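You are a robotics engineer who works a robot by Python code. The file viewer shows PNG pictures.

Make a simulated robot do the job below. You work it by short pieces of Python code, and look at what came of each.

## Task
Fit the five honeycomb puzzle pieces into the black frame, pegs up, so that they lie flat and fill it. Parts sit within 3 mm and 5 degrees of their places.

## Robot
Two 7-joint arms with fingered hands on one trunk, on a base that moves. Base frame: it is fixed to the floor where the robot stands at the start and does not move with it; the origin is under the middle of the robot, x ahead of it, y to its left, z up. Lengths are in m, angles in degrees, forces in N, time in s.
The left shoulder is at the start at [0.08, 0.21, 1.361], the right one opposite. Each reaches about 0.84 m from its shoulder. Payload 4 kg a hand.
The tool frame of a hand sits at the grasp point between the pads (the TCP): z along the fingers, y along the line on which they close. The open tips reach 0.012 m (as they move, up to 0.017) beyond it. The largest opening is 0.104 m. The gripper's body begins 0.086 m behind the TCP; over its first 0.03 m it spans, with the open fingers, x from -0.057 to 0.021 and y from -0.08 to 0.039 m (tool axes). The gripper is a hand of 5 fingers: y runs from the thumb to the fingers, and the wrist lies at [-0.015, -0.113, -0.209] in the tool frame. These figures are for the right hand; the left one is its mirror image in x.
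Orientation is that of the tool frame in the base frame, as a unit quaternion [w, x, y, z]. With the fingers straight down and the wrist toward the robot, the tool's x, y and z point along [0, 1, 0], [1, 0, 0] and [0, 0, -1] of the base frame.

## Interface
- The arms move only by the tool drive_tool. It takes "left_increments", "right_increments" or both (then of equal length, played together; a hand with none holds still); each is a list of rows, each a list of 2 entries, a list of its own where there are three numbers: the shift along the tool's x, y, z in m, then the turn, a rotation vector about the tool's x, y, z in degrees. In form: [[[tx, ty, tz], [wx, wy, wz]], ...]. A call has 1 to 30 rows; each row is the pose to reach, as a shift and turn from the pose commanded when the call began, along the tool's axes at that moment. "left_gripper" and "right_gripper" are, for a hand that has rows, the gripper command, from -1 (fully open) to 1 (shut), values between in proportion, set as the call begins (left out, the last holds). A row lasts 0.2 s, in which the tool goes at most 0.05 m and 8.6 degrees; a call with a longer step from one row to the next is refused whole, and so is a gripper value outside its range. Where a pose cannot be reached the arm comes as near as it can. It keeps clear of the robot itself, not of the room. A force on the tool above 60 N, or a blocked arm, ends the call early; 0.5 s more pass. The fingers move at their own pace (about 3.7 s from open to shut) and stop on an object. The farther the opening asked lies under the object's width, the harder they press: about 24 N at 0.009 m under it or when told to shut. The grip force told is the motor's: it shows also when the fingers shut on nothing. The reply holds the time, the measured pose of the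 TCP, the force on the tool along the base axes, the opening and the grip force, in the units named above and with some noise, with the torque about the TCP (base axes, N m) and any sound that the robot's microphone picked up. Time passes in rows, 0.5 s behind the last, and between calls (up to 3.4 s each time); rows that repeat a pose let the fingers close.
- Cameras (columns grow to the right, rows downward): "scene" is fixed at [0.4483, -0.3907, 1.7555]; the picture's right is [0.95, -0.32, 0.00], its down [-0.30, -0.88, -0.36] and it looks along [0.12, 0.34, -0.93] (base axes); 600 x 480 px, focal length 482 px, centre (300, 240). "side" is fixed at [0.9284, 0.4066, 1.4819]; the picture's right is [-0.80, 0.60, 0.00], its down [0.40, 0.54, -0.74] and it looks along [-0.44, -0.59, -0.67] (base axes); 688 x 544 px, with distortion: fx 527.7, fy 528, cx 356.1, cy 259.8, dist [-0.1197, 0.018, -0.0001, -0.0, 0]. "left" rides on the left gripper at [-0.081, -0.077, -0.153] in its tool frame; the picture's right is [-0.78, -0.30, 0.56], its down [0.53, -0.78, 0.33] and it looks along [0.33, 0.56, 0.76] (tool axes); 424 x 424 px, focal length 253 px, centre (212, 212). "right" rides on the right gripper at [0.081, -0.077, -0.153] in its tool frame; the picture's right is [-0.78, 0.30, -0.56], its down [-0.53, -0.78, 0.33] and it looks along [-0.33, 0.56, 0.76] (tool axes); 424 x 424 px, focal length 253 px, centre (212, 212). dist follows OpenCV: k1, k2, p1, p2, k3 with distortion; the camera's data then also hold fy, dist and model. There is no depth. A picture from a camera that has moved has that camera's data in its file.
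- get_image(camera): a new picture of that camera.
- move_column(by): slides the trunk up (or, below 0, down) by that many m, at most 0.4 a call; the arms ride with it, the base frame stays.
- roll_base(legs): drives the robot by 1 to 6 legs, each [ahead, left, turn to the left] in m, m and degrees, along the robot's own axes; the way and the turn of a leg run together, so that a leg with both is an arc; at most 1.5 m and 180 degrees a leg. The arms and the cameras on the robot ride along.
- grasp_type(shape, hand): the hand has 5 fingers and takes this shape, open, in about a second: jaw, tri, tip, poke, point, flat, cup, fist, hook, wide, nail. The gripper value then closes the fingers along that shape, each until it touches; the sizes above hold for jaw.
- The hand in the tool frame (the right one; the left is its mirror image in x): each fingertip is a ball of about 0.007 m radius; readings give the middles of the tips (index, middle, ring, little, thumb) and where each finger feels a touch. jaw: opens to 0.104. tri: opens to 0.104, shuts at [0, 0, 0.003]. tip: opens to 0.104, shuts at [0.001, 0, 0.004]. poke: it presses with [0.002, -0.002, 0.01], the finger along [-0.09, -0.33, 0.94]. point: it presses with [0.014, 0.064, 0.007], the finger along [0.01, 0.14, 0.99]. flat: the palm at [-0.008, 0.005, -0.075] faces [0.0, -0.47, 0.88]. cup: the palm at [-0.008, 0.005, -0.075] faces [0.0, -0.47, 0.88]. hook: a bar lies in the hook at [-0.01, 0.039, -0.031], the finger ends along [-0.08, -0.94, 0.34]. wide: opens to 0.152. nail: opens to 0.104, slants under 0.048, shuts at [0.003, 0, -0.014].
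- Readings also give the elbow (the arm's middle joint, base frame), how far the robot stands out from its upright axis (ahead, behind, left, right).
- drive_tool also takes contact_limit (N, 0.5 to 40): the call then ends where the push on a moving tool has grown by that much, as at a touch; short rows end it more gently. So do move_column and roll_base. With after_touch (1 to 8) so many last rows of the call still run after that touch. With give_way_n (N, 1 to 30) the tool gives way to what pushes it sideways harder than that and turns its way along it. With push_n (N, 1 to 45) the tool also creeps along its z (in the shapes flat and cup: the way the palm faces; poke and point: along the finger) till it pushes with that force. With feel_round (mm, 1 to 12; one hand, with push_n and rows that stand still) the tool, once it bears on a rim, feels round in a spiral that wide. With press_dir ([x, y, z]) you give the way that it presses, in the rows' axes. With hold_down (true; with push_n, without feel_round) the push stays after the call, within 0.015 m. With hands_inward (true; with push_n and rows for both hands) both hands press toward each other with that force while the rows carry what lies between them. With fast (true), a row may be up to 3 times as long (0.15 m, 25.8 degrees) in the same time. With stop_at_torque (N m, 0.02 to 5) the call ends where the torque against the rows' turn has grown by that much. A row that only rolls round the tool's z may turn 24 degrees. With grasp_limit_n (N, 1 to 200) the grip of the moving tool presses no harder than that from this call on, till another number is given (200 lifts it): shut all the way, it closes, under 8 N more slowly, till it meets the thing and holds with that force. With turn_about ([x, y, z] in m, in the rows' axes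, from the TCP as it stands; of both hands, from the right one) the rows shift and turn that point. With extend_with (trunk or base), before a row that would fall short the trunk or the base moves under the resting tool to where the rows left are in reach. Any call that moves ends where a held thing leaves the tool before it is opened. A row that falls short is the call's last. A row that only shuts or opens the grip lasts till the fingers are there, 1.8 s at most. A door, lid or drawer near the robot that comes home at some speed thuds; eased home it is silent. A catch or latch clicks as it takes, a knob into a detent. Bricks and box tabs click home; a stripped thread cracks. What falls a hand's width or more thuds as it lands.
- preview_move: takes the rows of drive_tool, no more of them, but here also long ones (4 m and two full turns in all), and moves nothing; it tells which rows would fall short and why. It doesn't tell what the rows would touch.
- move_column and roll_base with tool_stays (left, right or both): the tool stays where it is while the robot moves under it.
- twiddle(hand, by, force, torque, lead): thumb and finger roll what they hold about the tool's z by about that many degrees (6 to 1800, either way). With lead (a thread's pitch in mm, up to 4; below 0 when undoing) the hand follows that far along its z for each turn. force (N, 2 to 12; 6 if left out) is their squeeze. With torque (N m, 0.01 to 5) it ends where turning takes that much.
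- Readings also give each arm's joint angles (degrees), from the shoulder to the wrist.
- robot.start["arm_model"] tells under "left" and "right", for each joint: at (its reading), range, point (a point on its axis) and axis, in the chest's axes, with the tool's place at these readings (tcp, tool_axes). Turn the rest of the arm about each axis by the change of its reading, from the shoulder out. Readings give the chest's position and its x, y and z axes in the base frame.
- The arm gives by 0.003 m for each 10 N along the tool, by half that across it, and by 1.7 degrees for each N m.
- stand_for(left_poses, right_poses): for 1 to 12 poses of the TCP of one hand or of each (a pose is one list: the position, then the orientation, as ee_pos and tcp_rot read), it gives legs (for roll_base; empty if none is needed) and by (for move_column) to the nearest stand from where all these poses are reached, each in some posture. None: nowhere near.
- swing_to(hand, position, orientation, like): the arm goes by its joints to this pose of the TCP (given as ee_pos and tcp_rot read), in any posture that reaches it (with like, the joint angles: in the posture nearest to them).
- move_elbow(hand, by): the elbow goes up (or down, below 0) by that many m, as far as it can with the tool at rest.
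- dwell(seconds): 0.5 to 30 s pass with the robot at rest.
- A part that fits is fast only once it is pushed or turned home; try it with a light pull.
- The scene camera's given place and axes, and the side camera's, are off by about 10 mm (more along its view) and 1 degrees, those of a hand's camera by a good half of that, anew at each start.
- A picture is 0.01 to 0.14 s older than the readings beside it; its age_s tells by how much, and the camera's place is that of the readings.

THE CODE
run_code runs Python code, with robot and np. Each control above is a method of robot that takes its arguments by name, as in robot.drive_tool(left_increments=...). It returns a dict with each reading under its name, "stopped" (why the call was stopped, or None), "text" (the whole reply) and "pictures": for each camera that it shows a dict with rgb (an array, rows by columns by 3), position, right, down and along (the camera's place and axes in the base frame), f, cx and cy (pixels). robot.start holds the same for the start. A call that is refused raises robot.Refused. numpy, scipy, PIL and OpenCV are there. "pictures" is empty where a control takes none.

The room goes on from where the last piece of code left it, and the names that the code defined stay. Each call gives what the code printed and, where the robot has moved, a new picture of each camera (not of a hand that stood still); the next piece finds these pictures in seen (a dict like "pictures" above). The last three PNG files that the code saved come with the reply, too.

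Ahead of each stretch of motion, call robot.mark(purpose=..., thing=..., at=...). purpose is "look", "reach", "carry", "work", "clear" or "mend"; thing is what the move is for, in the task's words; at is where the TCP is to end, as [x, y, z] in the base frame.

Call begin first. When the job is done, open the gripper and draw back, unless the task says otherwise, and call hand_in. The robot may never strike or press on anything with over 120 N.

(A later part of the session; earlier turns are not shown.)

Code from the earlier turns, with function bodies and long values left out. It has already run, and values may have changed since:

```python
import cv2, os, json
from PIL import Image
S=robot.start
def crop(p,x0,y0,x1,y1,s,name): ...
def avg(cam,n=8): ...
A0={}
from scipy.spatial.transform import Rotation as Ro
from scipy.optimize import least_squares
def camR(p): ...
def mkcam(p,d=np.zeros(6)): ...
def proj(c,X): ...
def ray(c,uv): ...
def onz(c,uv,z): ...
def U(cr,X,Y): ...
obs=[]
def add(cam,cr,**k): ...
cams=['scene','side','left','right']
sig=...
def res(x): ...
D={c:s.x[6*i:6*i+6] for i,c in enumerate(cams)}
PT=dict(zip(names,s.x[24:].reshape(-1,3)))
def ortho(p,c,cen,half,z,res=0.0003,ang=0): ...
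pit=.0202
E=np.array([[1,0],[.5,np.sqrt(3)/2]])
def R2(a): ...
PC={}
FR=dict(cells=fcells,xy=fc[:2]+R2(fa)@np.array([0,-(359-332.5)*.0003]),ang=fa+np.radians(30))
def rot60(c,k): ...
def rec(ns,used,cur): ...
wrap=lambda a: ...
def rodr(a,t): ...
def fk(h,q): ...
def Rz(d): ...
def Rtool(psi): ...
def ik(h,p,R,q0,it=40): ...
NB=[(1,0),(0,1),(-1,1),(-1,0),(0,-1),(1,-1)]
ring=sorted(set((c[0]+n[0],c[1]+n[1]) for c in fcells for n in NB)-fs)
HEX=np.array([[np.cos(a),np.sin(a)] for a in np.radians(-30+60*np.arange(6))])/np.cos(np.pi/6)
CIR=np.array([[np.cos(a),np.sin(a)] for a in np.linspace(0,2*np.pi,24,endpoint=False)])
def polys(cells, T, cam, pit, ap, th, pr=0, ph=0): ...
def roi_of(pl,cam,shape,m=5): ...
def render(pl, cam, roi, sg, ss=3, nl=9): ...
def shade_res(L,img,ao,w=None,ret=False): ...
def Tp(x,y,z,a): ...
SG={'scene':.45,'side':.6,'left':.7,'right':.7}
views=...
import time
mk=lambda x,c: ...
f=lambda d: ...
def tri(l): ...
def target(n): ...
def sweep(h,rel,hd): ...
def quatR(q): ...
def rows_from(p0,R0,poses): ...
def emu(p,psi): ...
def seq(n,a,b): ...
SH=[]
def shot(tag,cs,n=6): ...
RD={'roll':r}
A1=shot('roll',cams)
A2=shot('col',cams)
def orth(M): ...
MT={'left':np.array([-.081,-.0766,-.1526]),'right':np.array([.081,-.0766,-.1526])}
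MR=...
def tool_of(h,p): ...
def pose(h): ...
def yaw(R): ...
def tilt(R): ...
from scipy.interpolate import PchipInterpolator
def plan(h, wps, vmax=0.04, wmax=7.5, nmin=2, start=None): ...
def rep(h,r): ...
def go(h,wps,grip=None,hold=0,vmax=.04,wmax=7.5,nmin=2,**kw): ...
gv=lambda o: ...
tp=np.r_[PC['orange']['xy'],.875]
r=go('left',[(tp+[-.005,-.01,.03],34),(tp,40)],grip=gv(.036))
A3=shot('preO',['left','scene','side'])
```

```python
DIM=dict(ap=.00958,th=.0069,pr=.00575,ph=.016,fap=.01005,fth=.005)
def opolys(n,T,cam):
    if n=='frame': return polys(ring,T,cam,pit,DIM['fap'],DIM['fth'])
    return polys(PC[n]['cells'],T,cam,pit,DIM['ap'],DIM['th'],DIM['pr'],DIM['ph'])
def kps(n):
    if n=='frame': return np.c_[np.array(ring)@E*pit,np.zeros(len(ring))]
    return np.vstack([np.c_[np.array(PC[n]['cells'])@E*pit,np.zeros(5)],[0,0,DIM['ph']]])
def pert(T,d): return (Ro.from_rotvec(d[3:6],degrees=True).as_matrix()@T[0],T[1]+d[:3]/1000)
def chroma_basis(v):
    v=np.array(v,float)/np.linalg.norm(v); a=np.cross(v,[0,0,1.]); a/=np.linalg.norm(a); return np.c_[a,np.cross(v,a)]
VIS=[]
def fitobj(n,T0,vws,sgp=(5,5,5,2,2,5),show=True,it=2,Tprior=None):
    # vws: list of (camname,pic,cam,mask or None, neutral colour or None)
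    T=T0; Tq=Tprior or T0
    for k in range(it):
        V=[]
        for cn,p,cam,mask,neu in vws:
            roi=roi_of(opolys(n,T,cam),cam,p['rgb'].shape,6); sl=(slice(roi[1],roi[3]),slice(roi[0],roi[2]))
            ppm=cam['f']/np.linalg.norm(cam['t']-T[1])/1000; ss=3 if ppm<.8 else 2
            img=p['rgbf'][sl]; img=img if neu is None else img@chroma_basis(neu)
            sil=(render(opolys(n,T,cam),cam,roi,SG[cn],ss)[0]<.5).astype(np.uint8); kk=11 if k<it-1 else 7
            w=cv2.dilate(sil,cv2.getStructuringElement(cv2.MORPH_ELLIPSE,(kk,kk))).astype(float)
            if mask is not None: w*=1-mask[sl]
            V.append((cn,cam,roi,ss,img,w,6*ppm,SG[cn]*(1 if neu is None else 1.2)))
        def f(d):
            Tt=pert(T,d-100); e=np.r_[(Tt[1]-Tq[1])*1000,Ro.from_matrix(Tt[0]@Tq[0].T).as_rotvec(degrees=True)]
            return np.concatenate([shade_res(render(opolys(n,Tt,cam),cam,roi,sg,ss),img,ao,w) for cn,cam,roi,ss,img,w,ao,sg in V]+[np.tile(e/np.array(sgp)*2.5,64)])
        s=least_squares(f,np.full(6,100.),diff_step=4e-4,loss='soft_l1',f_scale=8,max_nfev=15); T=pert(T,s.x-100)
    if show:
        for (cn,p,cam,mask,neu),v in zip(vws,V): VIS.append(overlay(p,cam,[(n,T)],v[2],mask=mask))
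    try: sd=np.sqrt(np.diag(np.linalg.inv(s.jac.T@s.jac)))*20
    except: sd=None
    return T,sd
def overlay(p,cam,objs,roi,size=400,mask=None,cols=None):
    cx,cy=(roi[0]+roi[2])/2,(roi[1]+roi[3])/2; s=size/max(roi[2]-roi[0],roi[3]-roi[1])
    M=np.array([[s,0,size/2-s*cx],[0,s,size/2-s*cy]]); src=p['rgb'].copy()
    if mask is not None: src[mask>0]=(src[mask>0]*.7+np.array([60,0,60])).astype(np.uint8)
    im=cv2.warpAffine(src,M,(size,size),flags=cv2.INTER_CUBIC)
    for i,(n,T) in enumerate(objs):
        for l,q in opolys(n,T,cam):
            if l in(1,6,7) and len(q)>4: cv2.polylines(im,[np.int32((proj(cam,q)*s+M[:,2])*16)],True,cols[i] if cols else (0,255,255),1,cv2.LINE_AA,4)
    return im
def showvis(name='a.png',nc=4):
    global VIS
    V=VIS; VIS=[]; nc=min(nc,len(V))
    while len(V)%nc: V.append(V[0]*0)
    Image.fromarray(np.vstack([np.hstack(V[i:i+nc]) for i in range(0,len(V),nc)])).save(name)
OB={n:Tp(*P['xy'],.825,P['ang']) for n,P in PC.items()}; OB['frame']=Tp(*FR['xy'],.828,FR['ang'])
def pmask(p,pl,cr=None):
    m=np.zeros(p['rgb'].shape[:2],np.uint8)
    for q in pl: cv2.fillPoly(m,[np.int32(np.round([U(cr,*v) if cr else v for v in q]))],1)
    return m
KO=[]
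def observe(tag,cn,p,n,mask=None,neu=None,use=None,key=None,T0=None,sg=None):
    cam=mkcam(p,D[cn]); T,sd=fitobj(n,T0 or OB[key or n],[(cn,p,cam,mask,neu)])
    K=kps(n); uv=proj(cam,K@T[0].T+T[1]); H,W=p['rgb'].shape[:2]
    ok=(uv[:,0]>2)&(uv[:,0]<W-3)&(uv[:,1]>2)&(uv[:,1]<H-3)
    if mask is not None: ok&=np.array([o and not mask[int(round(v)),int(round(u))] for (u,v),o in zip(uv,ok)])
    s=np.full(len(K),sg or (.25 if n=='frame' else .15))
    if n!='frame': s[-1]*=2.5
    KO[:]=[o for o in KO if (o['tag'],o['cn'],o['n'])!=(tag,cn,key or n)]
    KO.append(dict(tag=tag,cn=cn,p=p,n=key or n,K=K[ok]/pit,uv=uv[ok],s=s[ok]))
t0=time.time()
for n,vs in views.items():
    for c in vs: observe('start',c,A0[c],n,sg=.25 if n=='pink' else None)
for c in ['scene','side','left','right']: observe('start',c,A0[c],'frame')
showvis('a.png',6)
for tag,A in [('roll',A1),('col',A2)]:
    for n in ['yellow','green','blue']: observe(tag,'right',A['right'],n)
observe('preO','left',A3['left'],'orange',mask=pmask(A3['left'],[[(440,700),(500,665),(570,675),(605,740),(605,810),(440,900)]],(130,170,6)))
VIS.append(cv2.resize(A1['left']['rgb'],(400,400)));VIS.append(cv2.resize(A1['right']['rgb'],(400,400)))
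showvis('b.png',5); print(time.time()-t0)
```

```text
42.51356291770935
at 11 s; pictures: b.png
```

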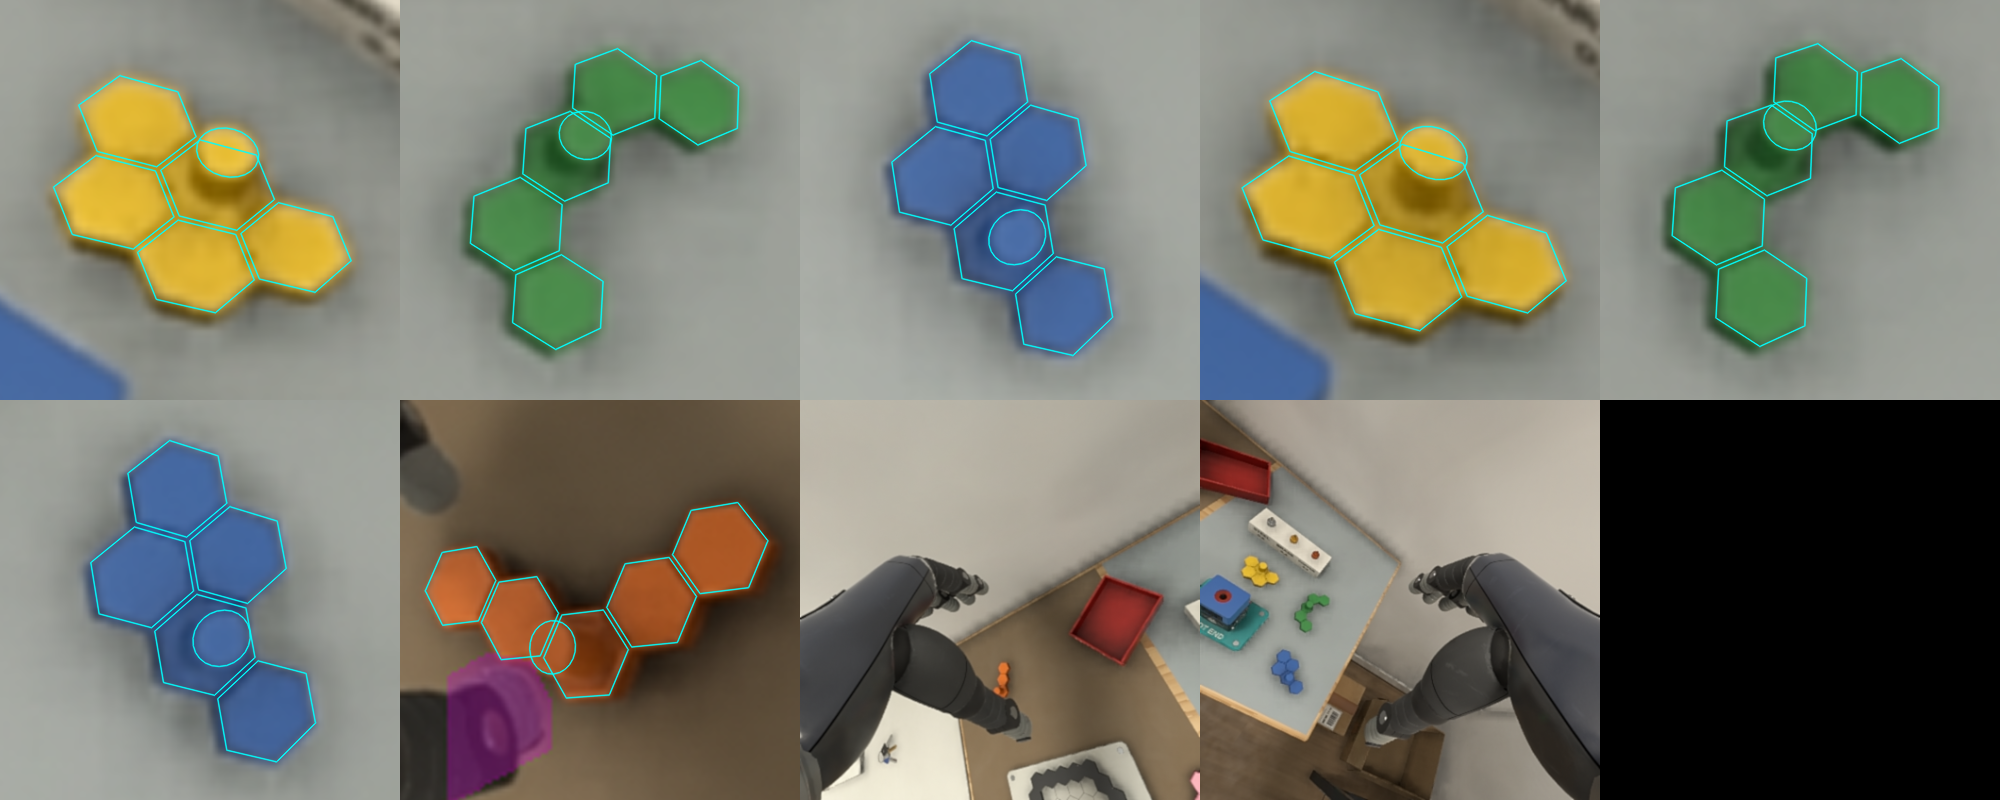

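```python
FP=[(c,A0[c],n,uv) for c,n,uv in obs if n[0] in 'shw']
TO=[('left',A3['left'],np.array([0.0004,0.0244,0.0043]),U((130,170,6),408,388))]
ZG={n:0 for n in PC}; ZG['frame']=1   # height groups: 0 table, 1 frame top, 2 piece in frame
ZP=[]  # height constraints (group, z, sd)
def ba(verbose=True):
    global pit
    on=sorted(set(o['n'] for o in KO)); fn=sorted(set(o[2] for o in FP))
    x0=np.r_[np.concatenate([D[c] for c in cams]),pit,.825,.828,.830,np.concatenate([[*OB[n][1][:2],np.arctan2(OB[n][0][1,0],OB[n][0][0,0])] for n in on]),np.concatenate([PT[n] for n in fn])]
    def un(x):
        return {c:x[6*i:6*i+6] for i,c in enumerate(cams)},{n:Tp(x[28+3*i],x[29+3*i],x[25+ZG[n]],x[30+3*i]) for i,n in enumerate(on)},dict(zip(fn,x[28+3*len(on):].reshape(-1,3)))
    def f(x,parts=False):
        Dd,O,F=un(x); r=[]
        for o in KO:
            T=O[o['n']]; r.append(proj(mkcam(o['p'],Dd[o['cn']]),o['K']*x[24]@T[0].T+T[1])-o['uv'])
        if parts: return r
        r=[(e/o['s'][:,None]).ravel() for e,o in zip(r,KO)]
        r+=[(proj(mkcam(p,Dd[c]),F[n])[0]-uv)/.25 for c,p,n,uv in FP]
        for c,p,X,uv in TO:
            t,R=tool_of(c,p); r.append((proj(mkcam(p,Dd[c]),R@X+t)[0]-uv)/.8)
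        r+=[Dd[c]/sig[c] for c in cams]+[[(x[27]-x[26]-.002)/.003]]+[[(x[25+g]-z)/s] for g,z,s in ZP]
        return np.concatenate(r)
    s=least_squares(f,x0,loss='soft_l1',f_scale=2,x_scale=.01); Dd,O,F=un(s.x); D.update(Dd); OB.update(O); PT.update(F); pit=s.x[24]
    sd=np.sqrt(np.diag(np.linalg.inv(s.jac.T@s.jac)))
    print('pit, z',s.x[24:28]*1000,sd[24:28]*1000)
    for i,c in enumerate(cams): print(c,(D[c][:3]*1000).round(1),np.degrees(D[c][3:]).round(2),(sd[6*i:6*i+3]*1000).round(1))
    for i,n in enumerate(on): print(n,(OB[n][1]*1000).round(2),'%.2f'%np.degrees(s.x[30+3*i]),(sd[28+3*i:30+3*i]*1000).round(2))
    if verbose: print('; '.join(f"{o['tag']} {o['cn']} {o['n']} {e.mean(0).round(2)} {e.std(0).max():.2f}" for o,e in zip(KO,f(s.x,True))))
sig['scene'][2]=sig['side'][2]=.02
ba()
p=A3['left']; cam=mkcam(p,D['left']); t,R=tool_of('left',p)
im=overlay(p,cam,[('orange',OB['orange'])],(160,200,300,340),840)
for X in (r['left_fingertips'][0],r['left_fingertips'][4]):
    W=R@np.array(X)+t; uv=(proj(cam,W)[0]-[160,200])*6; cv2.circle(im,tuple(np.int32(uv)),int(6*253*.007/np.linalg.norm(W-cam['t'])),(255,255,0),1)
Image.fromarray(im).save('a.png')
```

```text
pit, z [ 19.8865 827.0602 828.8725 830.8725] [0.02   1.2122 1.1842 3.2253]
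scene [ -1.2  -5.2 -16.8] [-0.94 -0.62  1.2 ] [2.2 2.1 1.2]
side [ 5.9  2.2 13.6] [-0.26 -0.42  0.16] [1.6 1.4 1. ]
left [ 2.8 -0.7  2.4] [ 0.22  0.65 -0.  ] [0.7 0.7 1.1]
right [-4.7 -9.6  4.8] [-0.71 -0.19 -0.05] [1.  0.7 0.8]
blue [ 480.87 -379.17  827.06] -5.40 [0.46 0.45]
frame [648.99  18.63 828.87] 11.07 [0.48 0.56]
green [ 603.73 -378.61  827.06] -18.79 [0.48 0.46]
orange [850.08  25.92 827.06] 18.87 [0.51 0.57]
pink [ 599.65 -129.11  827.06] 18.49 [0.47 0.54]
yellow [ 645.13 -291.22  827.06] 5.42 [0.48 0.49]
start scene orange [ 0.01 -0.03] 0.09; start side orange [ 0.   -0.01] 0.09; start left orange [-0.   -0.04] 0.07; start scene green [-0.06 -0.  ] 0.07; start side green [-0.02 -0.04] 0.02; start right green [ 0.   -0.02] 0.05; start scene yellow [0.1  0.02] 0.05; start side yellow [-0.04  0.07] 0.06; start scene blue [0.06 0.  ] 0.13; start right blue [-0.16  0.02] 0.06; start scene pink [-0.08 -0.1 ] 0.08; start side pink [ 0.16 -0.15] 0.10; start left pink [-0.08 -0.03] 0.22; start right pink [ 0.19 -0.03] 0.13; start scene frame [0.01 0.03] 0.04; start side frame [0.   0.03] 0.05; start left frame [0.02 0.01] 0.14; start right frame [-0.   -0.06] 0.16; roll right yellow [0.   0.38] 0.12; roll right green [0.01 0.09] 0.04; roll right blue [ 0.11 -0.06] 0.08; col right yellow [-0.13 -0.13] 0.14; col right green [ 0.   -0.17] 0.05; col right blue [-0.01 -0.  ] 0.04; preO left orange [-0.05 -0.11] 0.28
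at 11 s; pictures: a.png
```

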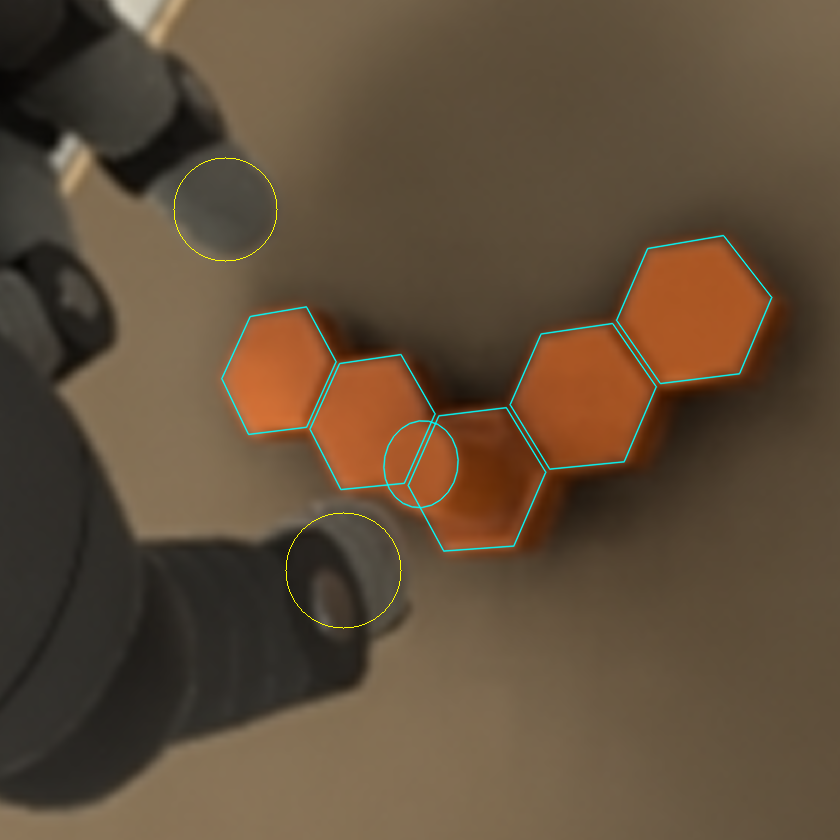

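```python
for k in DIM: DIM[k]*=pit/.0202
RD['preO']=r
def tipview(cn,p,h,ph,rd,idx,half=20,size=400):
    cam=mkcam(p,D[cn]); t,R=tool_of(h,ph); W=R@np.array(rd[h+'_fingertips'][idx])+t; uv=proj(cam,W)[0]
    im=overlay(p,cam,[],(uv[0]-half,uv[1]-half,uv[0]+half,uv[1]+half),size)
    cv2.circle(im,(size//2,size//2),int(size/2/half*cam['f']*.007/np.linalg.norm(W-cam['t'])),(255,255,0),1); print(cn,h,idx,uv); VIS.append(im)
for idx in (0,4):
    tipview('right',A2['right'],'right',A2['right'],RD['col'],idx)
    tipview('left',A2['left'],'left',A2['left'],RD['col'],idx)
    tipview('side',A2['side'],'left',A2['left'],RD['col'],idx)
    tipview('side',A2['side'],'right',A2['right'],RD['col'],idx)
    tipview('scene',A2['scene'],'left',A2['left'],RD['col'],idx)
showvis('a.png',5)
```

```text
right right 0 [238.0509 207.8644]
left left 0 [185.1358 201.7249]
side left 0 [167.8236 294.2186]
side right 0 [252.304  107.4534]
scene left 0 [459.643  183.4332]
right right 4 [188.953  359.6552]
left left 4 [234.2969 349.818 ]
side left 4 [255.8897 270.6442]
side right 4 [312.6636  96.8476]
scene left 4 [394.7955 189.2345]
at 11 s; pictures: a.png
```

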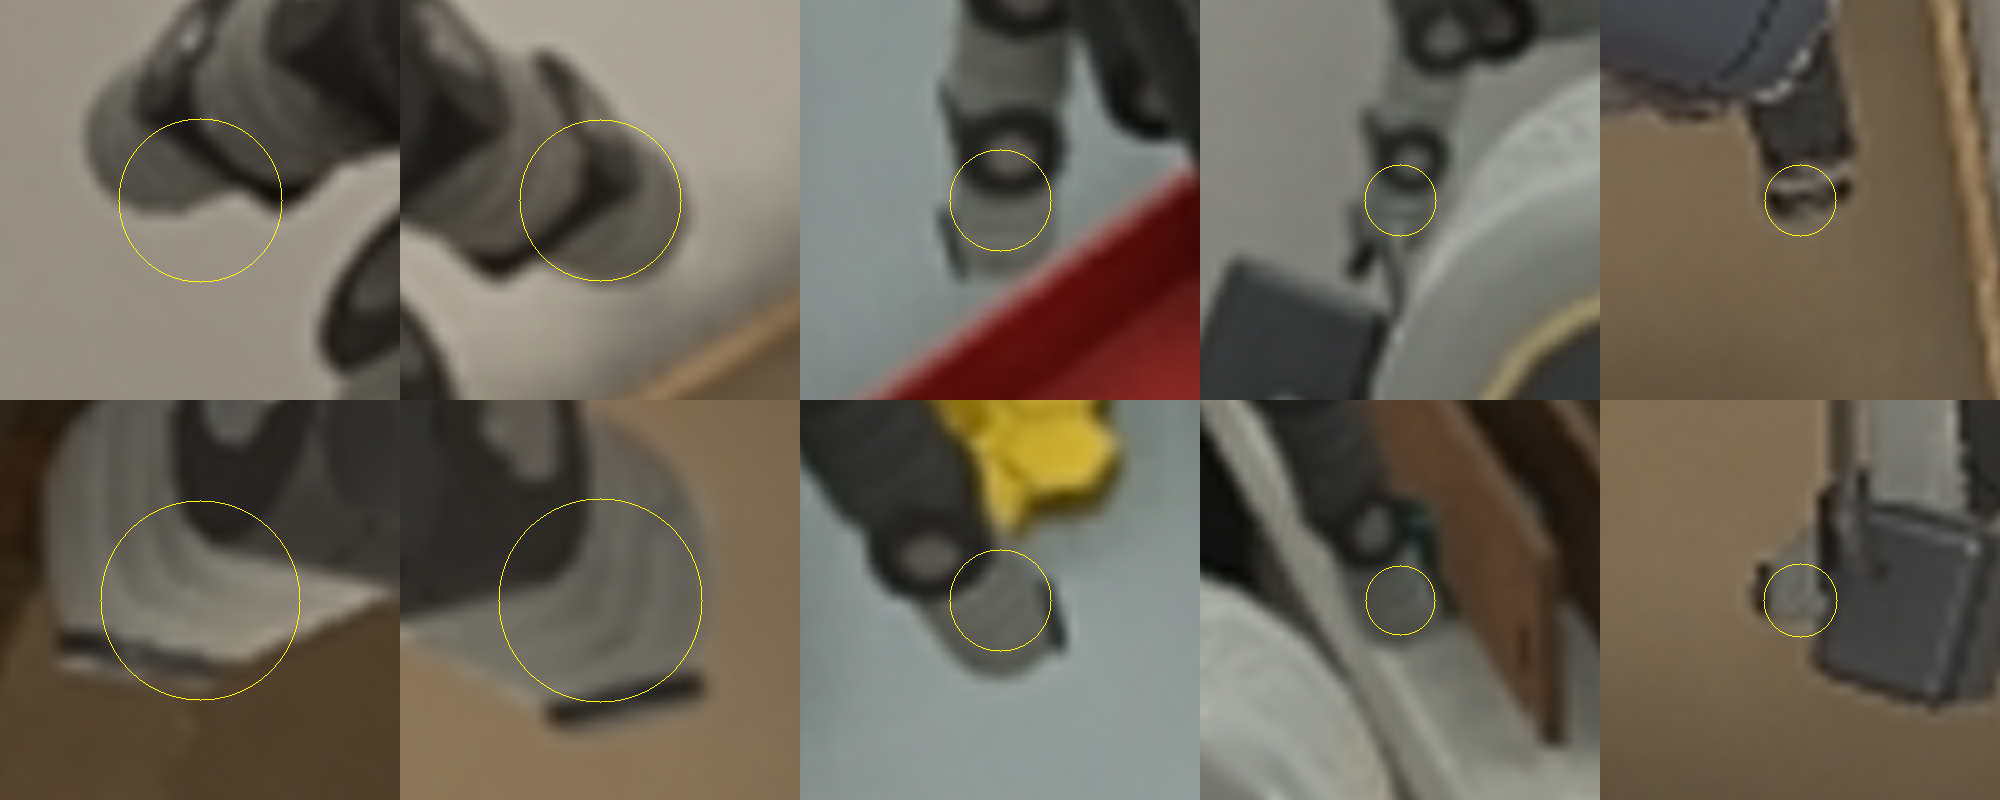

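```python
ft=lambda h,i:np.array(RD['col'][h+'_fingertips'][i])
TO=[('left',A3['left'],'left',A3['left'],np.array([0.0004,0.0244,0.0043]),U((130,170,6),408,388),.8),
('left',A2['left'],'left',A2['left'],ft('left',0),(185.8,202.4),.8),
('left',A2['left'],'left',A2['left'],ft('left',4),(235.1,350.8),1.2),
('right',A2['right'],'right',A2['right'],ft('right',0),(234.6,201.1),.8),
('right',A2['right'],'right',A2['right'],ft('right',4),(184.8,356.2),1.2),
('side',A2['side'],'left',A2['left'],ft('left',0),(167.8,297.0),.7),
('side',A2['side'],'left',A2['left'],ft('left',4),(255.9,273.1),.7),
('side',A2['side'],'right',A2['right'],ft('right',4),(312.5,98.1),.7),
('scene',A2['scene'],'left',A2['left'],ft('left',0),(460,182.4),.8)]
FS={c:0. for c in cams}
def CAM(cn,p,d=None,fs=None):
    c=mkcam(p,D[cn] if d is None else d); k=1+(FS[cn] if fs is None else fs); c['f']*=k; c['fy']*=k; return c
def ba(verbose=True,fsig=1e-5,psig=.0004):
    global pit
    on=sorted(set(o['n'] for o in KO)); fn=sorted(set(o[2] for o in FP)); sh=sorted(set((o['tag'],o['cn']) for o in KO if o['cn'] in MT))
    x0=np.r_[np.concatenate([D[c] for c in cams]),pit,.825,.828,.830,np.concatenate([[*OB[n][1][:2],np.arctan2(OB[n][0][1,0],OB[n][0][0,0])] for n in on]),np.concatenate([PT[n] for n in fn]),np.zeros(6*len(sh)),np.zeros(4)]
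    i0=28+3*len(on); i1=i0+3*len(fn)
    def un(x):
        return {c:x[6*i:6*i+6] for i,c in enumerate(cams)},{n:Tp(x[28+3*i],x[29+3*i],x[25+ZG[n]],x[30+3*i]) for i,n in enumerate(on)},dict(zip(fn,x[i0:i1].reshape(-1,3))),dict(zip(sh,x[i1:-4].reshape(-1,6))),dict(zip(cams,x[-4:]))
    def f(x,parts=False):
        Dd,O,F,Sh,Fs=un(x); r=[]; cc={}
        def gc(tag,cn,p):
            if (tag,cn) not in cc: cc[tag,cn]=CAM(cn,p,Dd[cn]+Sh.get((tag,cn),0),Fs[cn])
            return cc[tag,cn]
        for o in KO:
            T=O[o['n']]; r.append(proj(gc(o['tag'],o['cn'],o['p']),o['K']*x[24]@T[0].T+T[1])-o['uv'])
        rt=[]
        for c,p,h,ph,X,uv,s_ in TO:
            t,R=tool_of(h,ph); rt.append((proj(CAM(c,p,Dd[c],Fs[c]),R@X+t)[0]-uv)/s_)
        if parts: return r,rt
        r=[(e/o['s'][:,None]).ravel() for e,o in zip(r,KO)]+rt
        r+=[(proj(gc('start',c,p),F[n])[0]-uv)/.25 for c,p,n,uv in FP]
        r+=[Dd[c]/sig[c] for c in cams]+[[(x[27]-x[26]-.002)/.003]]+[[(x[25+g]-z)/s] for g,z,s in ZP]+[x[-4:]/fsig]+[v/np.r_[[psig]*3,[psig*2.5]*3] for v in Sh.values()]
        return np.concatenate(r)
    s=least_squares(f,x0,loss='soft_l1',f_scale=2,x_scale=.01); Dd,O,F,Sh,Fs=un(s.x); D.update(Dd); OB.update(O); PT.update(F); FS.update(Fs)
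    for k in DIM: DIM[k]*=s.x[24]/pit
    pit=s.x[24]
    sd=np.sqrt(np.diag(np.linalg.inv(s.jac.T@s.jac)))
    print('cost %.1f'%s.cost,'pit, z',s.x[24:28]*1000,sd[24:28]*1000,'f%',s.x[-4:]*100)
    for i,c in enumerate(cams): print(c,(D[c][:3]*1000).round(1),np.degrees(D[c][3:]).round(2),(sd[6*i:6*i+3]*1000).round(1))
    for i,n in enumerate(on): print(n,(OB[n][1]*1000).round(2),'%.2f'%np.degrees(s.x[30+3*i]),(sd[28+3*i:30+3*i]*1000).round(2))
    if verbose:
        r,rt=f(s.x,True)
        print('; '.join(f"{o['tag']} {o['cn']} {o['n']} {e.mean(0).round(2)} {e.std(0).max():.2f}" for o,e in zip(KO,r) if np.abs(e).mean()>.15))
        print('tips',np.array(rt).round(1).tolist()); print({k:(v[:3]*1000).round(1).tolist() for k,v in Sh.items()})
ba(fsig=.01); print(); ba()
```

```text
cost 61.3 pit, z [ 19.9535 828.2826 830.4043 832.4043] [0.035  0.7274 0.7315 3.0879] f% [-0.5593 -0.3549 -0.9621 -0.0523]
scene [ -0.8  -2.9 -16.3] [-0.88 -0.72  1.25] [2.4 2.3 6.9]
side [ 4.4 -1.3 13.8] [-0.3  -0.28  0.1 ] [1.7 1.  3.8]
left [ 2.6 -1.7  2.3] [0.03 0.68 0.1 ] [0.6 0.6 1.3]
right [-2.1 -4.8  4.2] [-0.38 -0.25  0.06] [0.6 1.  1.5]
blue [ 478.84 -381.39  828.28] -5.35 [0.71 0.63]
frame [647.46  17.58 830.4 ] 11.09 [0.46 0.51]
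green [ 601.89 -380.67  828.28] -18.72 [0.65 0.59]
orange [849.26  24.7  828.28] 18.90 [0.49 0.55]
pink [ 598.   -130.67  828.28] 18.47 [0.47 0.49]
yellow [ 643.42 -293.14  828.28] 5.42 [0.56 0.51]

tips [[0.4, 1.1], [-0.4, -0.2], [-0.6, -1.6], [0.6, 3.2], [0.3, -2.7], [0.5, -1.1], [0.1, -0.6], [-0.1, 0.8], [-0.7, 0.5]]
{('col', 'right'): [0.1, -0.3, -0.4], ('preO', 'left'): [0.1, 0.4, 0.0], ('roll', 'right'): [-0.2, 0.0, 0.4], ('start', 'left'): [0.1, -0.3, -0.2], ('start', 'right'): [-0.2, 0.2, -0.2]}

cost 64.3 pit, z [ 19.9224 828.6712 830.8204 832.8204] [0.0306 0.6909 0.6918 3.0787] f% [-0. -0. -0.  0.]
scene [ -1.1  -1.3 -20.4] [-0.78 -0.67  1.28] [2.3 2.  1.2]
side [ 4.1 -0.7 12.3] [-0.26 -0.29  0.14] [1.5 0.9 1.1]
left [ 2.4 -1.2 -0.5] [0.18 0.73 0.07] [0.6 0.6 0.7]
right [-2.  -5.   4.3] [-0.39 -0.26  0.1 ] [0.6 0.9 0.8]
blue [ 479.06 -381.15  828.67] -5.39 [0.64 0.6 ]
frame [647.83  17.2  830.82] 11.05 [0.43 0.48]
green [ 601.92 -380.51  828.67] -18.76 [0.62 0.57]
orange [849.28  24.3  828.67] 18.82 [0.49 0.52]
pink [ 598.25 -130.88  828.67] 18.45 [0.44 0.48]
yellow [ 643.46 -293.13  828.67] 5.38 [0.53 0.5 ]
preO left orange [-0.04 -0.09] 0.26
tips [[0.4, 1.0], [-0.4, -0.1], [-0.8, -2.5], [0.7, 3.4], [0.3, -2.2], [0.5, -0.9], [0.3, -0.5], [0.0, 0.6], [-0.9, 0.2]]
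{('col', 'right'): [0.1, -0.3, -0.5], ('preO', 'left'): [0.1, 0.4, 0.1], ('roll', 'right'): [-0.2, 0.0, 0.4], ('start', 'left'): [0.1, -0.3, -0.3], ('start', 'right'): [-0.2, 0.1, -0.1]}
at 11 s; pictures: none, as the robot has not moved
```

```python
tp=np.r_[OB['orange'][1][:2],.843]
robot.mark(purpose='reach',thing='orange puzzle piece',at=tp.tolist())
r=go('left',[(tp+[0,0,.015],40),(tp,40)],grip=gv(.026),vmax=.012)
A4=shot('atO',['left','scene','side'])
p=A4['left']
VIS.append(overlay(p,CAM('left',p),[('orange',OB['orange'])],(150,180,290,320),800))
VIS.append(overlay(A4['scene'],CAM('scene',A4['scene']),[('orange',OB['orange'])],(390,130,440,180),800))
showvis()
```

```text
5 rows
t 12.7 stop None | pos [0.8497 0.0241 0.8402] yaw 39.80 tilt [-0.07 -0.07] F [-0.5, -0.1, 1.2] open 0.0261 grip 0.0
  tips [0.0, 0.0201, 0.0045] [-0.0001, -0.0198, 0.0031] q [-16.6, 33.3, 1.9, 57.1, -36.2, -78.2, 73.5]
   left joints allow a turn about the tool's z of [150.0, -50.0]
at 13 s; pictures: scene, left, side, a.png
```

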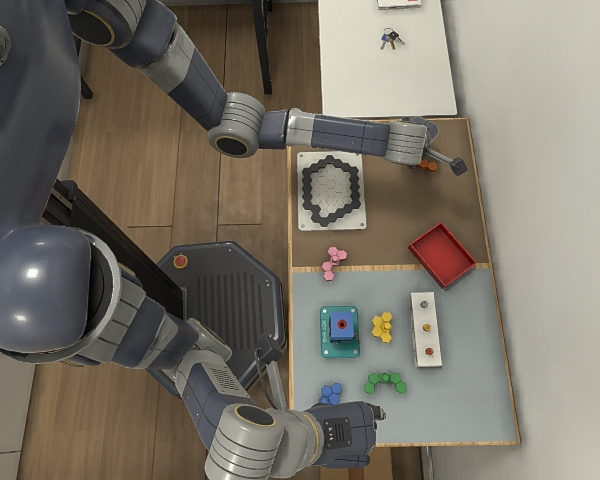

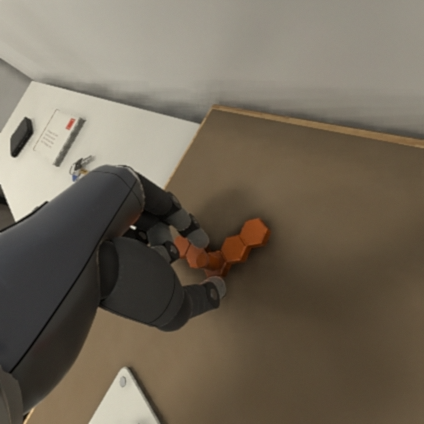

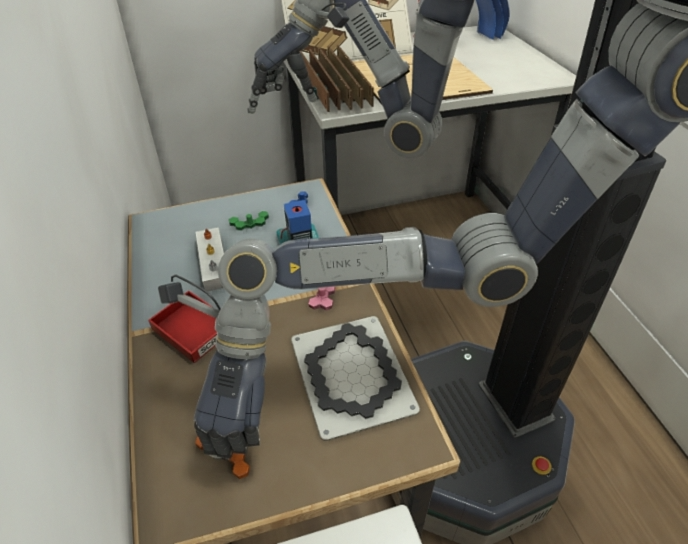

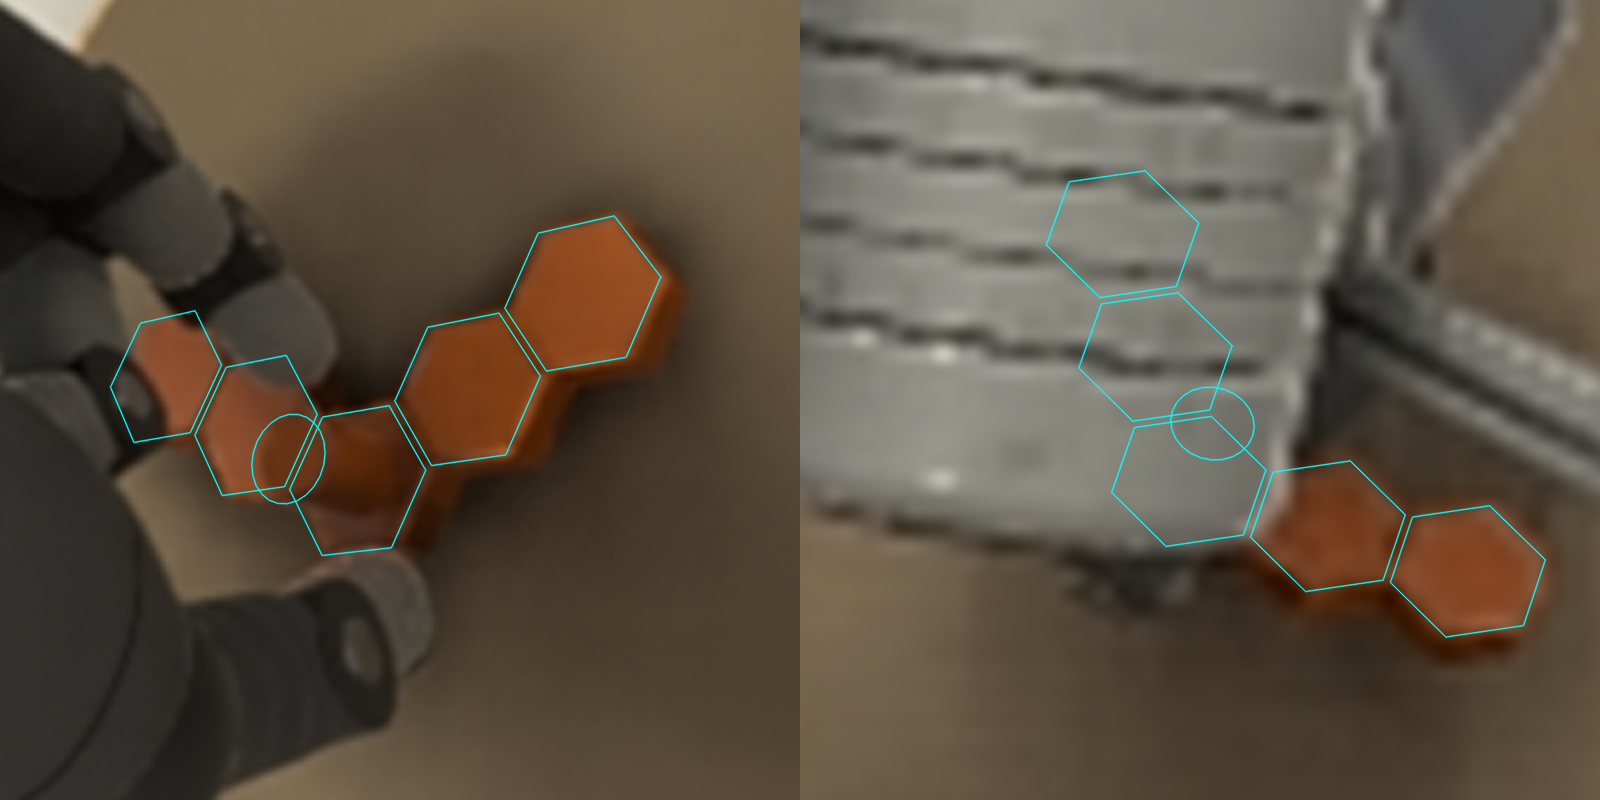

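```python
print(r['text']); print(pose('left')[0], RD['preO']['chest position'])
A4=shot('atO',['left']); p=A4['left']
cr=(150,180,800/140)
mk4=pmask(p,[[(0,0),(130,50),(260,190),(345,330),(330,395),(260,400),(200,335),(140,310),(125,335),(172,400),(165,440),(0,600)],[(270,600),(340,535),(420,540),(450,620),(400,800),(150,800)]],cr)
observe('atO','left',p,'orange',mask=mk4); ba(); showvis()
```

```text
time_s: 12.7
left_ee_pos: [0.8485, 0.0258, 0.8409]
left_tcp_rot: [0.0, 0.423, 0.906, -0.001]
left_ft_force: [-0.5, -0.1, 1.2]
left_torque: [0.01, -0.02, 0.03]
left_opening: 0.0261
left_finger_force: 0.0
left_shape: tip
left_fingertips: [[0.0, 0.0201, 0.0045], [0.009, -0.004, -0.0462], [0.0249, -0.0067, -0.055], [0.0356, -0.0085, -0.0615], [-0.0001, -0.0198, 0.0031]]
left_joint angles: [-16.6, 33.3, 1.9, 57.1, -36.2, -78.2, 73.5]
left_elbow: [0.4906, 0.1149, 1.0279]
right_ee_pos: [0.4844, -0.4162, 1.0354]
right_tcp_rot: [-0.001, 0.793, 0.61, 0.0]
right_ft_force: [0.0, -0.4, -0.6]
right_torque: [-0.01, 0.03, -0.03]
right_opening: 0.0974
right_finger_force: 0.0
right_shape: tip
right_fingertips: [[-0.0001, 0.0578, 0.0016], [-0.0087, -0.0037, -0.0467], [-0.0248, -0.0074, -0.0568], [-0.0358, -0.0081, -0.062], [-0.0004, -0.0593, 0.0022]]
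right_joint angles: [28.1, 14.2, 17.3, 129.0, 23.5, -113.4, -30.8]
right_elbow: [0.3009, -0.2473, 0.9964]
left joints allow a turn about the tool's z of: [150.0, -50.0]
trunk travel left (down, up): [-0.666, 0.174]
robot x, y, heading: [0.232, 0.0116, -15.2]
stands out: [0.632, 0.27, 0.29, 0.41]
chest position: [0.2356, 0.0097, 1.2906]
chest axes: [[0.9663, -0.2574, -0.0022], [0.2574, 0.9663, 0.0006], [0.002, -0.0011, 1.0]]
[0.8497 0.0242 0.8402] [0.2356, 0.0097, 1.2906]
cost 76.4 pit, z [ 19.9155 828.4287 830.571  832.571 ] [0.0286 0.6451 0.6504 3.0697] f% [-0. -0. -0.  0.]
scene [ -0.7  -1.4 -20.1] [-0.81 -0.68  1.3 ] [2.3 2.  1.1]
side [ 4.1 -0.8 12.9] [-0.27 -0.31  0.17] [1.5 0.9 1. ]
left [ 1.5 -0.8  0. ] [ 0.25  0.96 -0.02] [0.6 0.6 0.6]
right [-2.1 -4.9  4.7] [-0.39 -0.25  0.11] [0.6 0.9 0.8]
blue [ 479.2  -381.43  828.43] -5.40 [0.62 0.58]
frame [648.    16.8  830.57] 11.04 [0.4  0.45]
green [ 602.04 -380.82  828.43] -18.77 [0.6  0.54]
orange [849.37  23.77 828.43] 18.85 [0.44 0.48]
pink [ 598.44 -131.26  828.43] 18.42 [0.42 0.45]
yellow [ 643.59 -293.47  828.43] 5.37 [0.52 0.48]
start left pink [-0.03  0.05] 0.25; atO left orange [-0.07  0.02] 0.40
tips [[0.5, 0.8], [-0.4, -0.4], [-0.4, -2.4], [0.7, 3.2], [0.2, -2.0], [0.6, -0.8], [0.5, -0.5], [0.1, 0.4], [-1.0, -0.0]]
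{('atO', 'left'): [-0.4, 0.1, 0.3], ('col', 'right'): [0.1, -0.3, -0.5], ('preO', 'left'): [0.6, 0.4, -0.1], ('roll', 'right'): [-0.2, 0.0, 0.4], ('start', 'left'): [-0.1, -0.2, -0.3], ('start', 'right'): [-0.2, 0.1, -0.1]}
at 15 s; pictures: a.png
```

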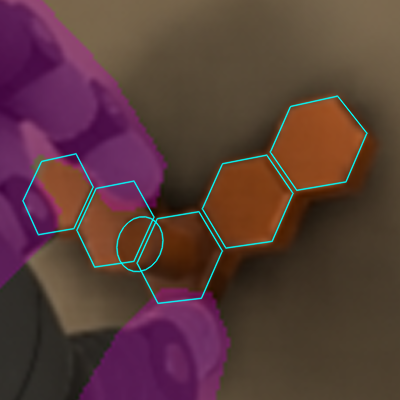

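```python
tp=np.r_[OB['orange'][1][:2],.8422]
robot.mark(purpose='reach',thing='orange puzzle piece',at=tp.tolist())
r=go('left',[(tp,39.8)],grip=1,hold=3,grasp_limit_n=12)
A5=shot('gripO',['left','scene','side'])
p=A5['left']
VIS.append(overlay(p,CAM('left',p),[('orange',OB['orange'])],(150,180,290,320),800))
VIS.append(overlay(A5['side'],CAM('side',A5['side']),[('orange',OB['orange'])],(185,415,265,495),800))
showvis()
```

```text
5 rows
t 16.6 stop None | pos [0.85   0.024  0.8435] yaw 39.84 tilt [-0.02 -0.02] F [-1.2, 0.2, 0.7] open 0.0081 grip 12.0
  tips [-0.0035, 0.0069, 0.0035] [0.0, -0.0132, 0.002] q [-16.7, 33.3, 1.9, 57.5, -36.2, -78.6, 73.4]
   left_mean force [0.16, 0.34, 0.24]
   left_touch [[-0.0019, 0.0035, 0.0035], None, None, None, [-0.0008, -0.0082, 0.0033]]
   right_mean force [0.03, -0.1, 0.12]
   left joints allow a turn about the tool's z of [150.0, -50.0]
at 17 s; pictures: scene, left, side, a.png
```

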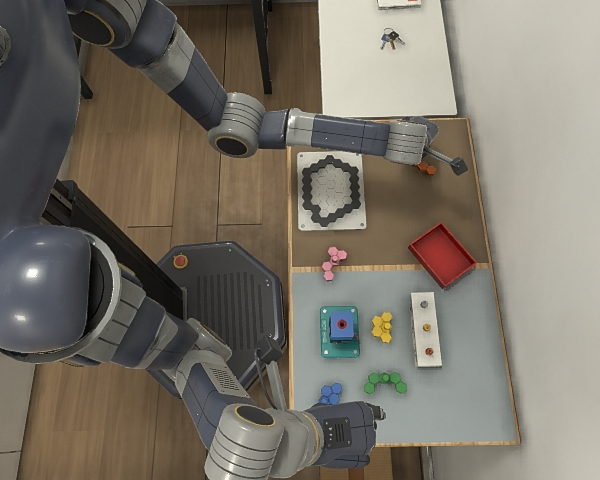

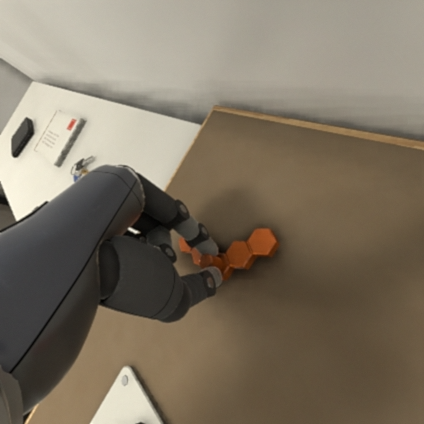

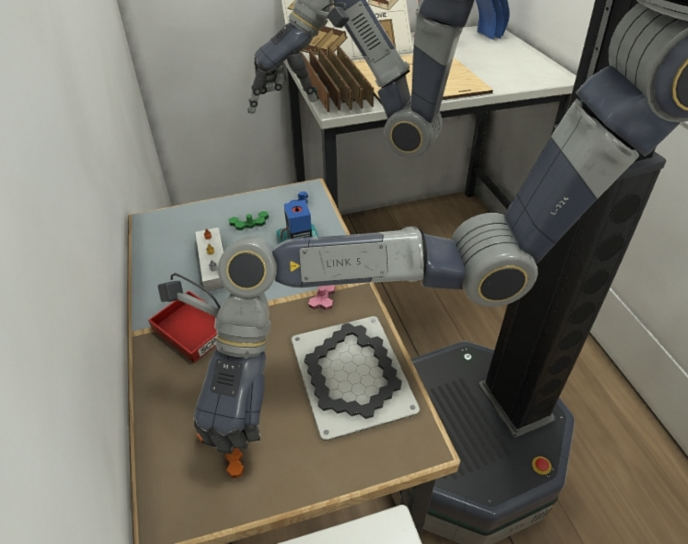

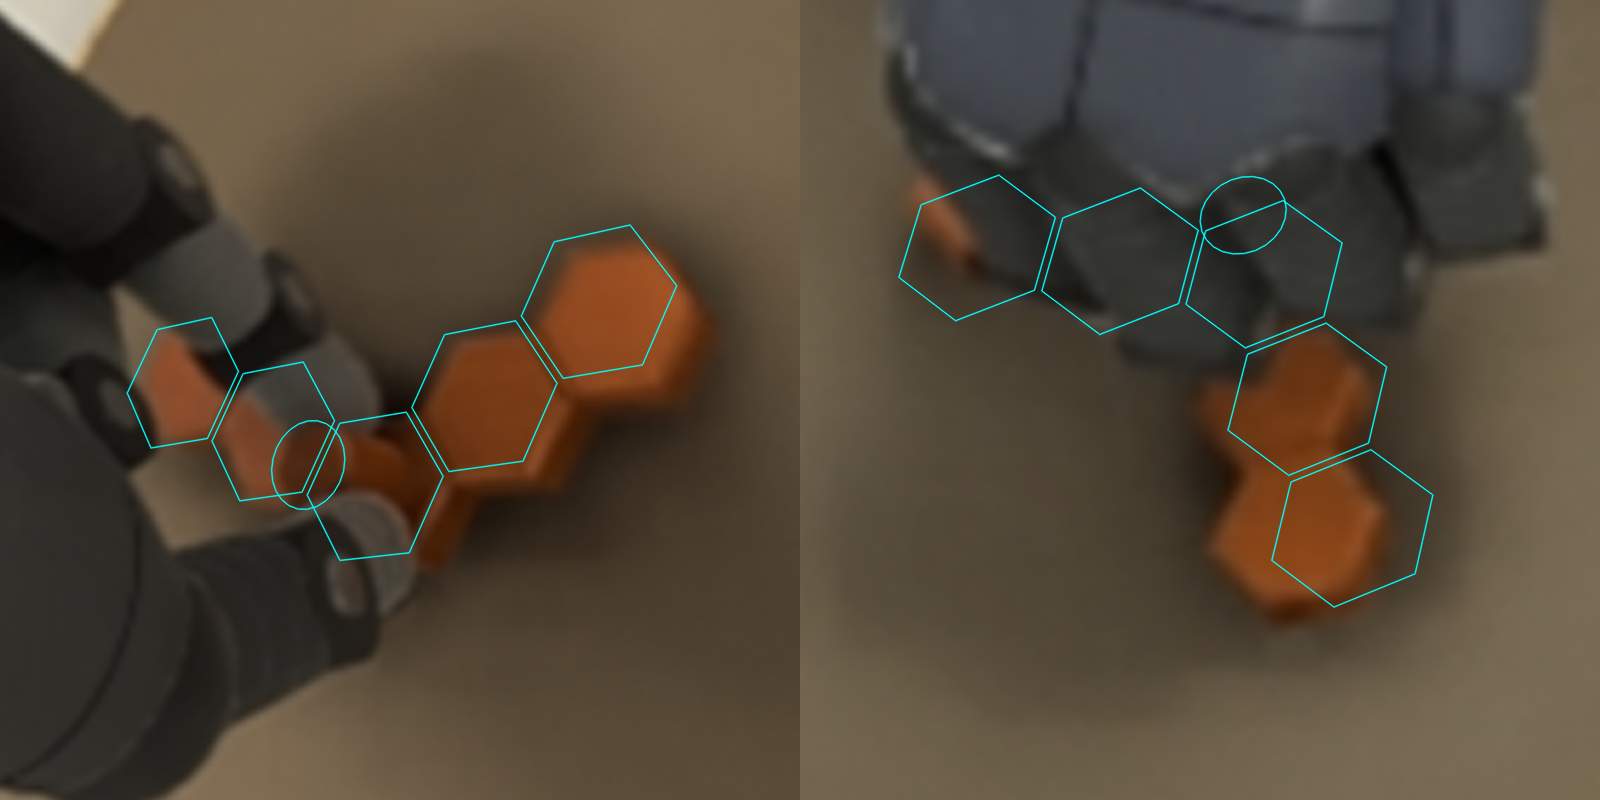

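```python
def polys2(n,T,cam,th=None,base=1):
    R,t=T; W=lambda xy,z:np.c_[xy,np.full(len(xy),z)]@R.T+t
    fr=n=='frame'; cells=ring if fr else PC[n]['cells']; ap=pit/2+DIM.get('fg',0) if fr else DIM['ap']; th=th or (DIM['fth'] if fr else DIM['th'])
    sides=[];tops=[];peg=[]
    for k,c in enumerate(cells):
        o=np.array(c)@E*pit; a=W(o+HEX*ap,0); b=W(o+HEX*ap,-th)
        for i in range(6):
            j=(i+1)%6; nn=R@np.r_[np.array(NB[i])@E,0]; m=(a[i]+a[j])/2; inner=(c[0]+NB[i][0],c[1]+NB[i][1]) in cells
            if nn@(cam['t']-m)>0 and not inner: sides.append((-np.linalg.norm((cam['t']-m)[:2]),base+i%3,np.array([a[i],a[j],b[j],b[i]])))
            if inner and i<3 and ap<pit/2:
                g=nn*(pit-2*ap); tops.insert(0,(base+3,np.array([a[i]-g,a[j]-g,a[j]+2*g,a[i]+2*g])))
        tops.append((base+3 if fr else base+4+k,a))
    if not fr: peg=[(base+9,np.vstack([W(CIR*DIM['pr'],0),W(CIR*DIM['pr'],DIM['ph'])])),(base+10,W(CIR*DIM['pr'],DIM['ph']))]
    return sides,tops,peg
srt=lambda s:[(l,p) for d,l,p in sorted(s,key=lambda v:v[0])]
def one(n,T,cam):
    s,t,p=polys2(n,T,cam); return srt(s)+t+p
def static_pl(objs,cam):
    # objs: list of (name,T) ; frame first if present
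    S_=[];FT=[];US=[];TP=[];PG=[];b=1
    for n,T in objs:
        s,t,p=polys2(n,T,cam,base=b); S_+=s
        if n=='frame': FT+=t; b+=4
        else:
            US+=polys2(n,T,cam,th=max(1e-4,T[1][2]-OB['frame'][1][2]),base=b)[0]; TP+=t; PG+=p; b+=11
    return srt(S_)+FT+srt(US)+TP+PG,b
def hp(x,s): return x-cv2.GaussianBlur(x,(0,0),s)
def lin_res(B,Y,w):
    Bw=B[:,w>0].T.astype(float)*w[w>0][:,None]; Yw=Y[w>0]*w[w>0][:,None]
    c=np.linalg.solve(Bw.T@Bw+2e-2*np.eye(len(B)),Bw.T@Yw); return (Bw@c-Yw).ravel()
def fit2(n,T0,vws,under=(),sgp=(5,5,5,5,5,10),Tprior=None,stages=(2.,1.,0),size=500,show=True,incl=False):
    # vws: (camname,pic,cam,mask,weight); incl: object lies among 'under' at the same level
    T=T0; Tq=Tprior or T0
    for eb in stages:
        V=[]
        for cn,p,cam,mask,wt in vws:
            roi=roi_of(one(n,T,cam),cam,p['rgb'].shape,8); sl=(slice(roi[1],roi[3]),slice(roi[0],roi[2]))
            ppm=cam['f']/np.linalg.norm(cam['t']-T[1])/1000; ss=(3 if ppm<.8 else 2) if eb==0 else 1+(ppm<.8)
            e=eb*ppm; hs=2+2*e; img=p['rgbf'] if eb==0 else cv2.GaussianBlur(p['rgbf'],(0,0),e); img=hp(img[sl],hs); sg=np.hypot(SG[cn],e)
            sil=(render(one(n,T,cam),cam,roi,SG[cn],ss,12)[0]<.5).astype(np.uint8); kk=7+2*int(2*e)
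            w=cv2.dilate(sil,cv2.getStructuringElement(cv2.MORPH_ELLIPSE,(kk,kk))).astype(float)*wt
            if mask is not None: w*=1-mask[sl]
            Ls=None
            if len(under) and not incl:
                pl,nl=static_pl(under,cam); Ls=render(pl,cam,roi,sg,ss,nl)[1:]; Ls=Ls[Ls.sum((1,2))>1]
            V.append((cam,roi,ss,img,w,sg,hs,Ls))
        def f(d):
            Tt=pert(T,d-100); e=np.r_[(Tt[1]-Tq[1])*1000,Ro.from_matrix(Tt[0]@Tq[0].T).as_rotvec(degrees=True)]; out=[]
            for cam,roi,ss,img,w,sg,hs,Ls in V:
                if incl:
                    pl,nl=static_pl([(n,Tt)]+list(under),cam); L=render(pl,cam,roi,sg,ss,nl)
                else: L=render(one(n,Tt,cam),cam,roi,sg,ss,5 if n=='frame' else 12)
                B=list(L[1:])+([] if Ls is None else list(Ls*L[0]))
                out.append(lin_res(np.array([hp(b,hs) for b in B]),img,w))
            return np.concatenate(out+[np.tile(e/np.array(sgp)*1.,100)])
        s=least_squares(f,np.full(6,100.),diff_step=4e-4,loss='soft_l1',f_scale=4,max_nfev=20,xtol=2e-5,ftol=1e-5); T=pert(T,s.x-100)
    if show:
        for (cn,p,cam,mask,wt),v in zip(vws,V): VIS.append(overlay(p,cam,[(n,T)],v[1],size,mask=mask))
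    sd=np.sqrt(np.diag(np.linalg.inv(s.jac.T@s.jac)))*10
    print(n,desc(T),'sd',sd.round(2)); return T
def desc(T): return f"pos {(T[1]*1000).round(2)} yaw {np.degrees(np.arctan2(T[0][1,0]-T[0][0,1],T[0][0,0]+T[0][1,1])):.2f} tilt {tilt(T[0]).round(2)}"
A5=shot('gripO',['left','scene','side'],10); p=A5['left']
HM={'left':pmask(p,[[(0,0),(170,110),(320,260),(395,390),(375,440),(300,440),(240,385),(205,370),(165,320),(130,325),(155,400),(155,470),(170,540),(270,520),(350,480),(405,500),(425,560),(380,680),(0,800)]],cr)}
def greymask(p,thr=.22,dil=3):
    im=p['rgbf']; m=((im.max(2)-im.min(2))/(im.max(2)+1)<thr).astype(np.uint8); return cv2.dilate(m,np.ones((dil,dil),np.uint8))
vw=[('left',p,CAM('left',p),HM['left'],1),('side',A5['side'],CAM('side',A5['side']),greymask(A5['side']),1),('scene',A5['scene'],CAM('scene',A5['scene']),greymask(A5['scene']),.7)]
t0=time.time()
T=fit2('orange',pert(OB['orange'],np.array([0,-1,0,0,0,-8.])),vw)
T1=fit2('orange',T,vw[:1],stages=(1,0)); showvis(); print(time.time()-t0, pose('left')[0])
```

```text
orange pos [849.23  21.54 828.79] yaw 17.56 tilt [-0.65  0.45] sd [0.05 0.07 0.13 0.22 0.36 0.09]
orange pos [849.61  21.69 828.8 ] yaw 17.26 tilt [-0.95 -0.49] sd [0.09 0.23 0.36 0.29 0.45 0.18]
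4.702165365219116 [0.8499 0.0241 0.8437]
at 21 s; pictures: a.png
```

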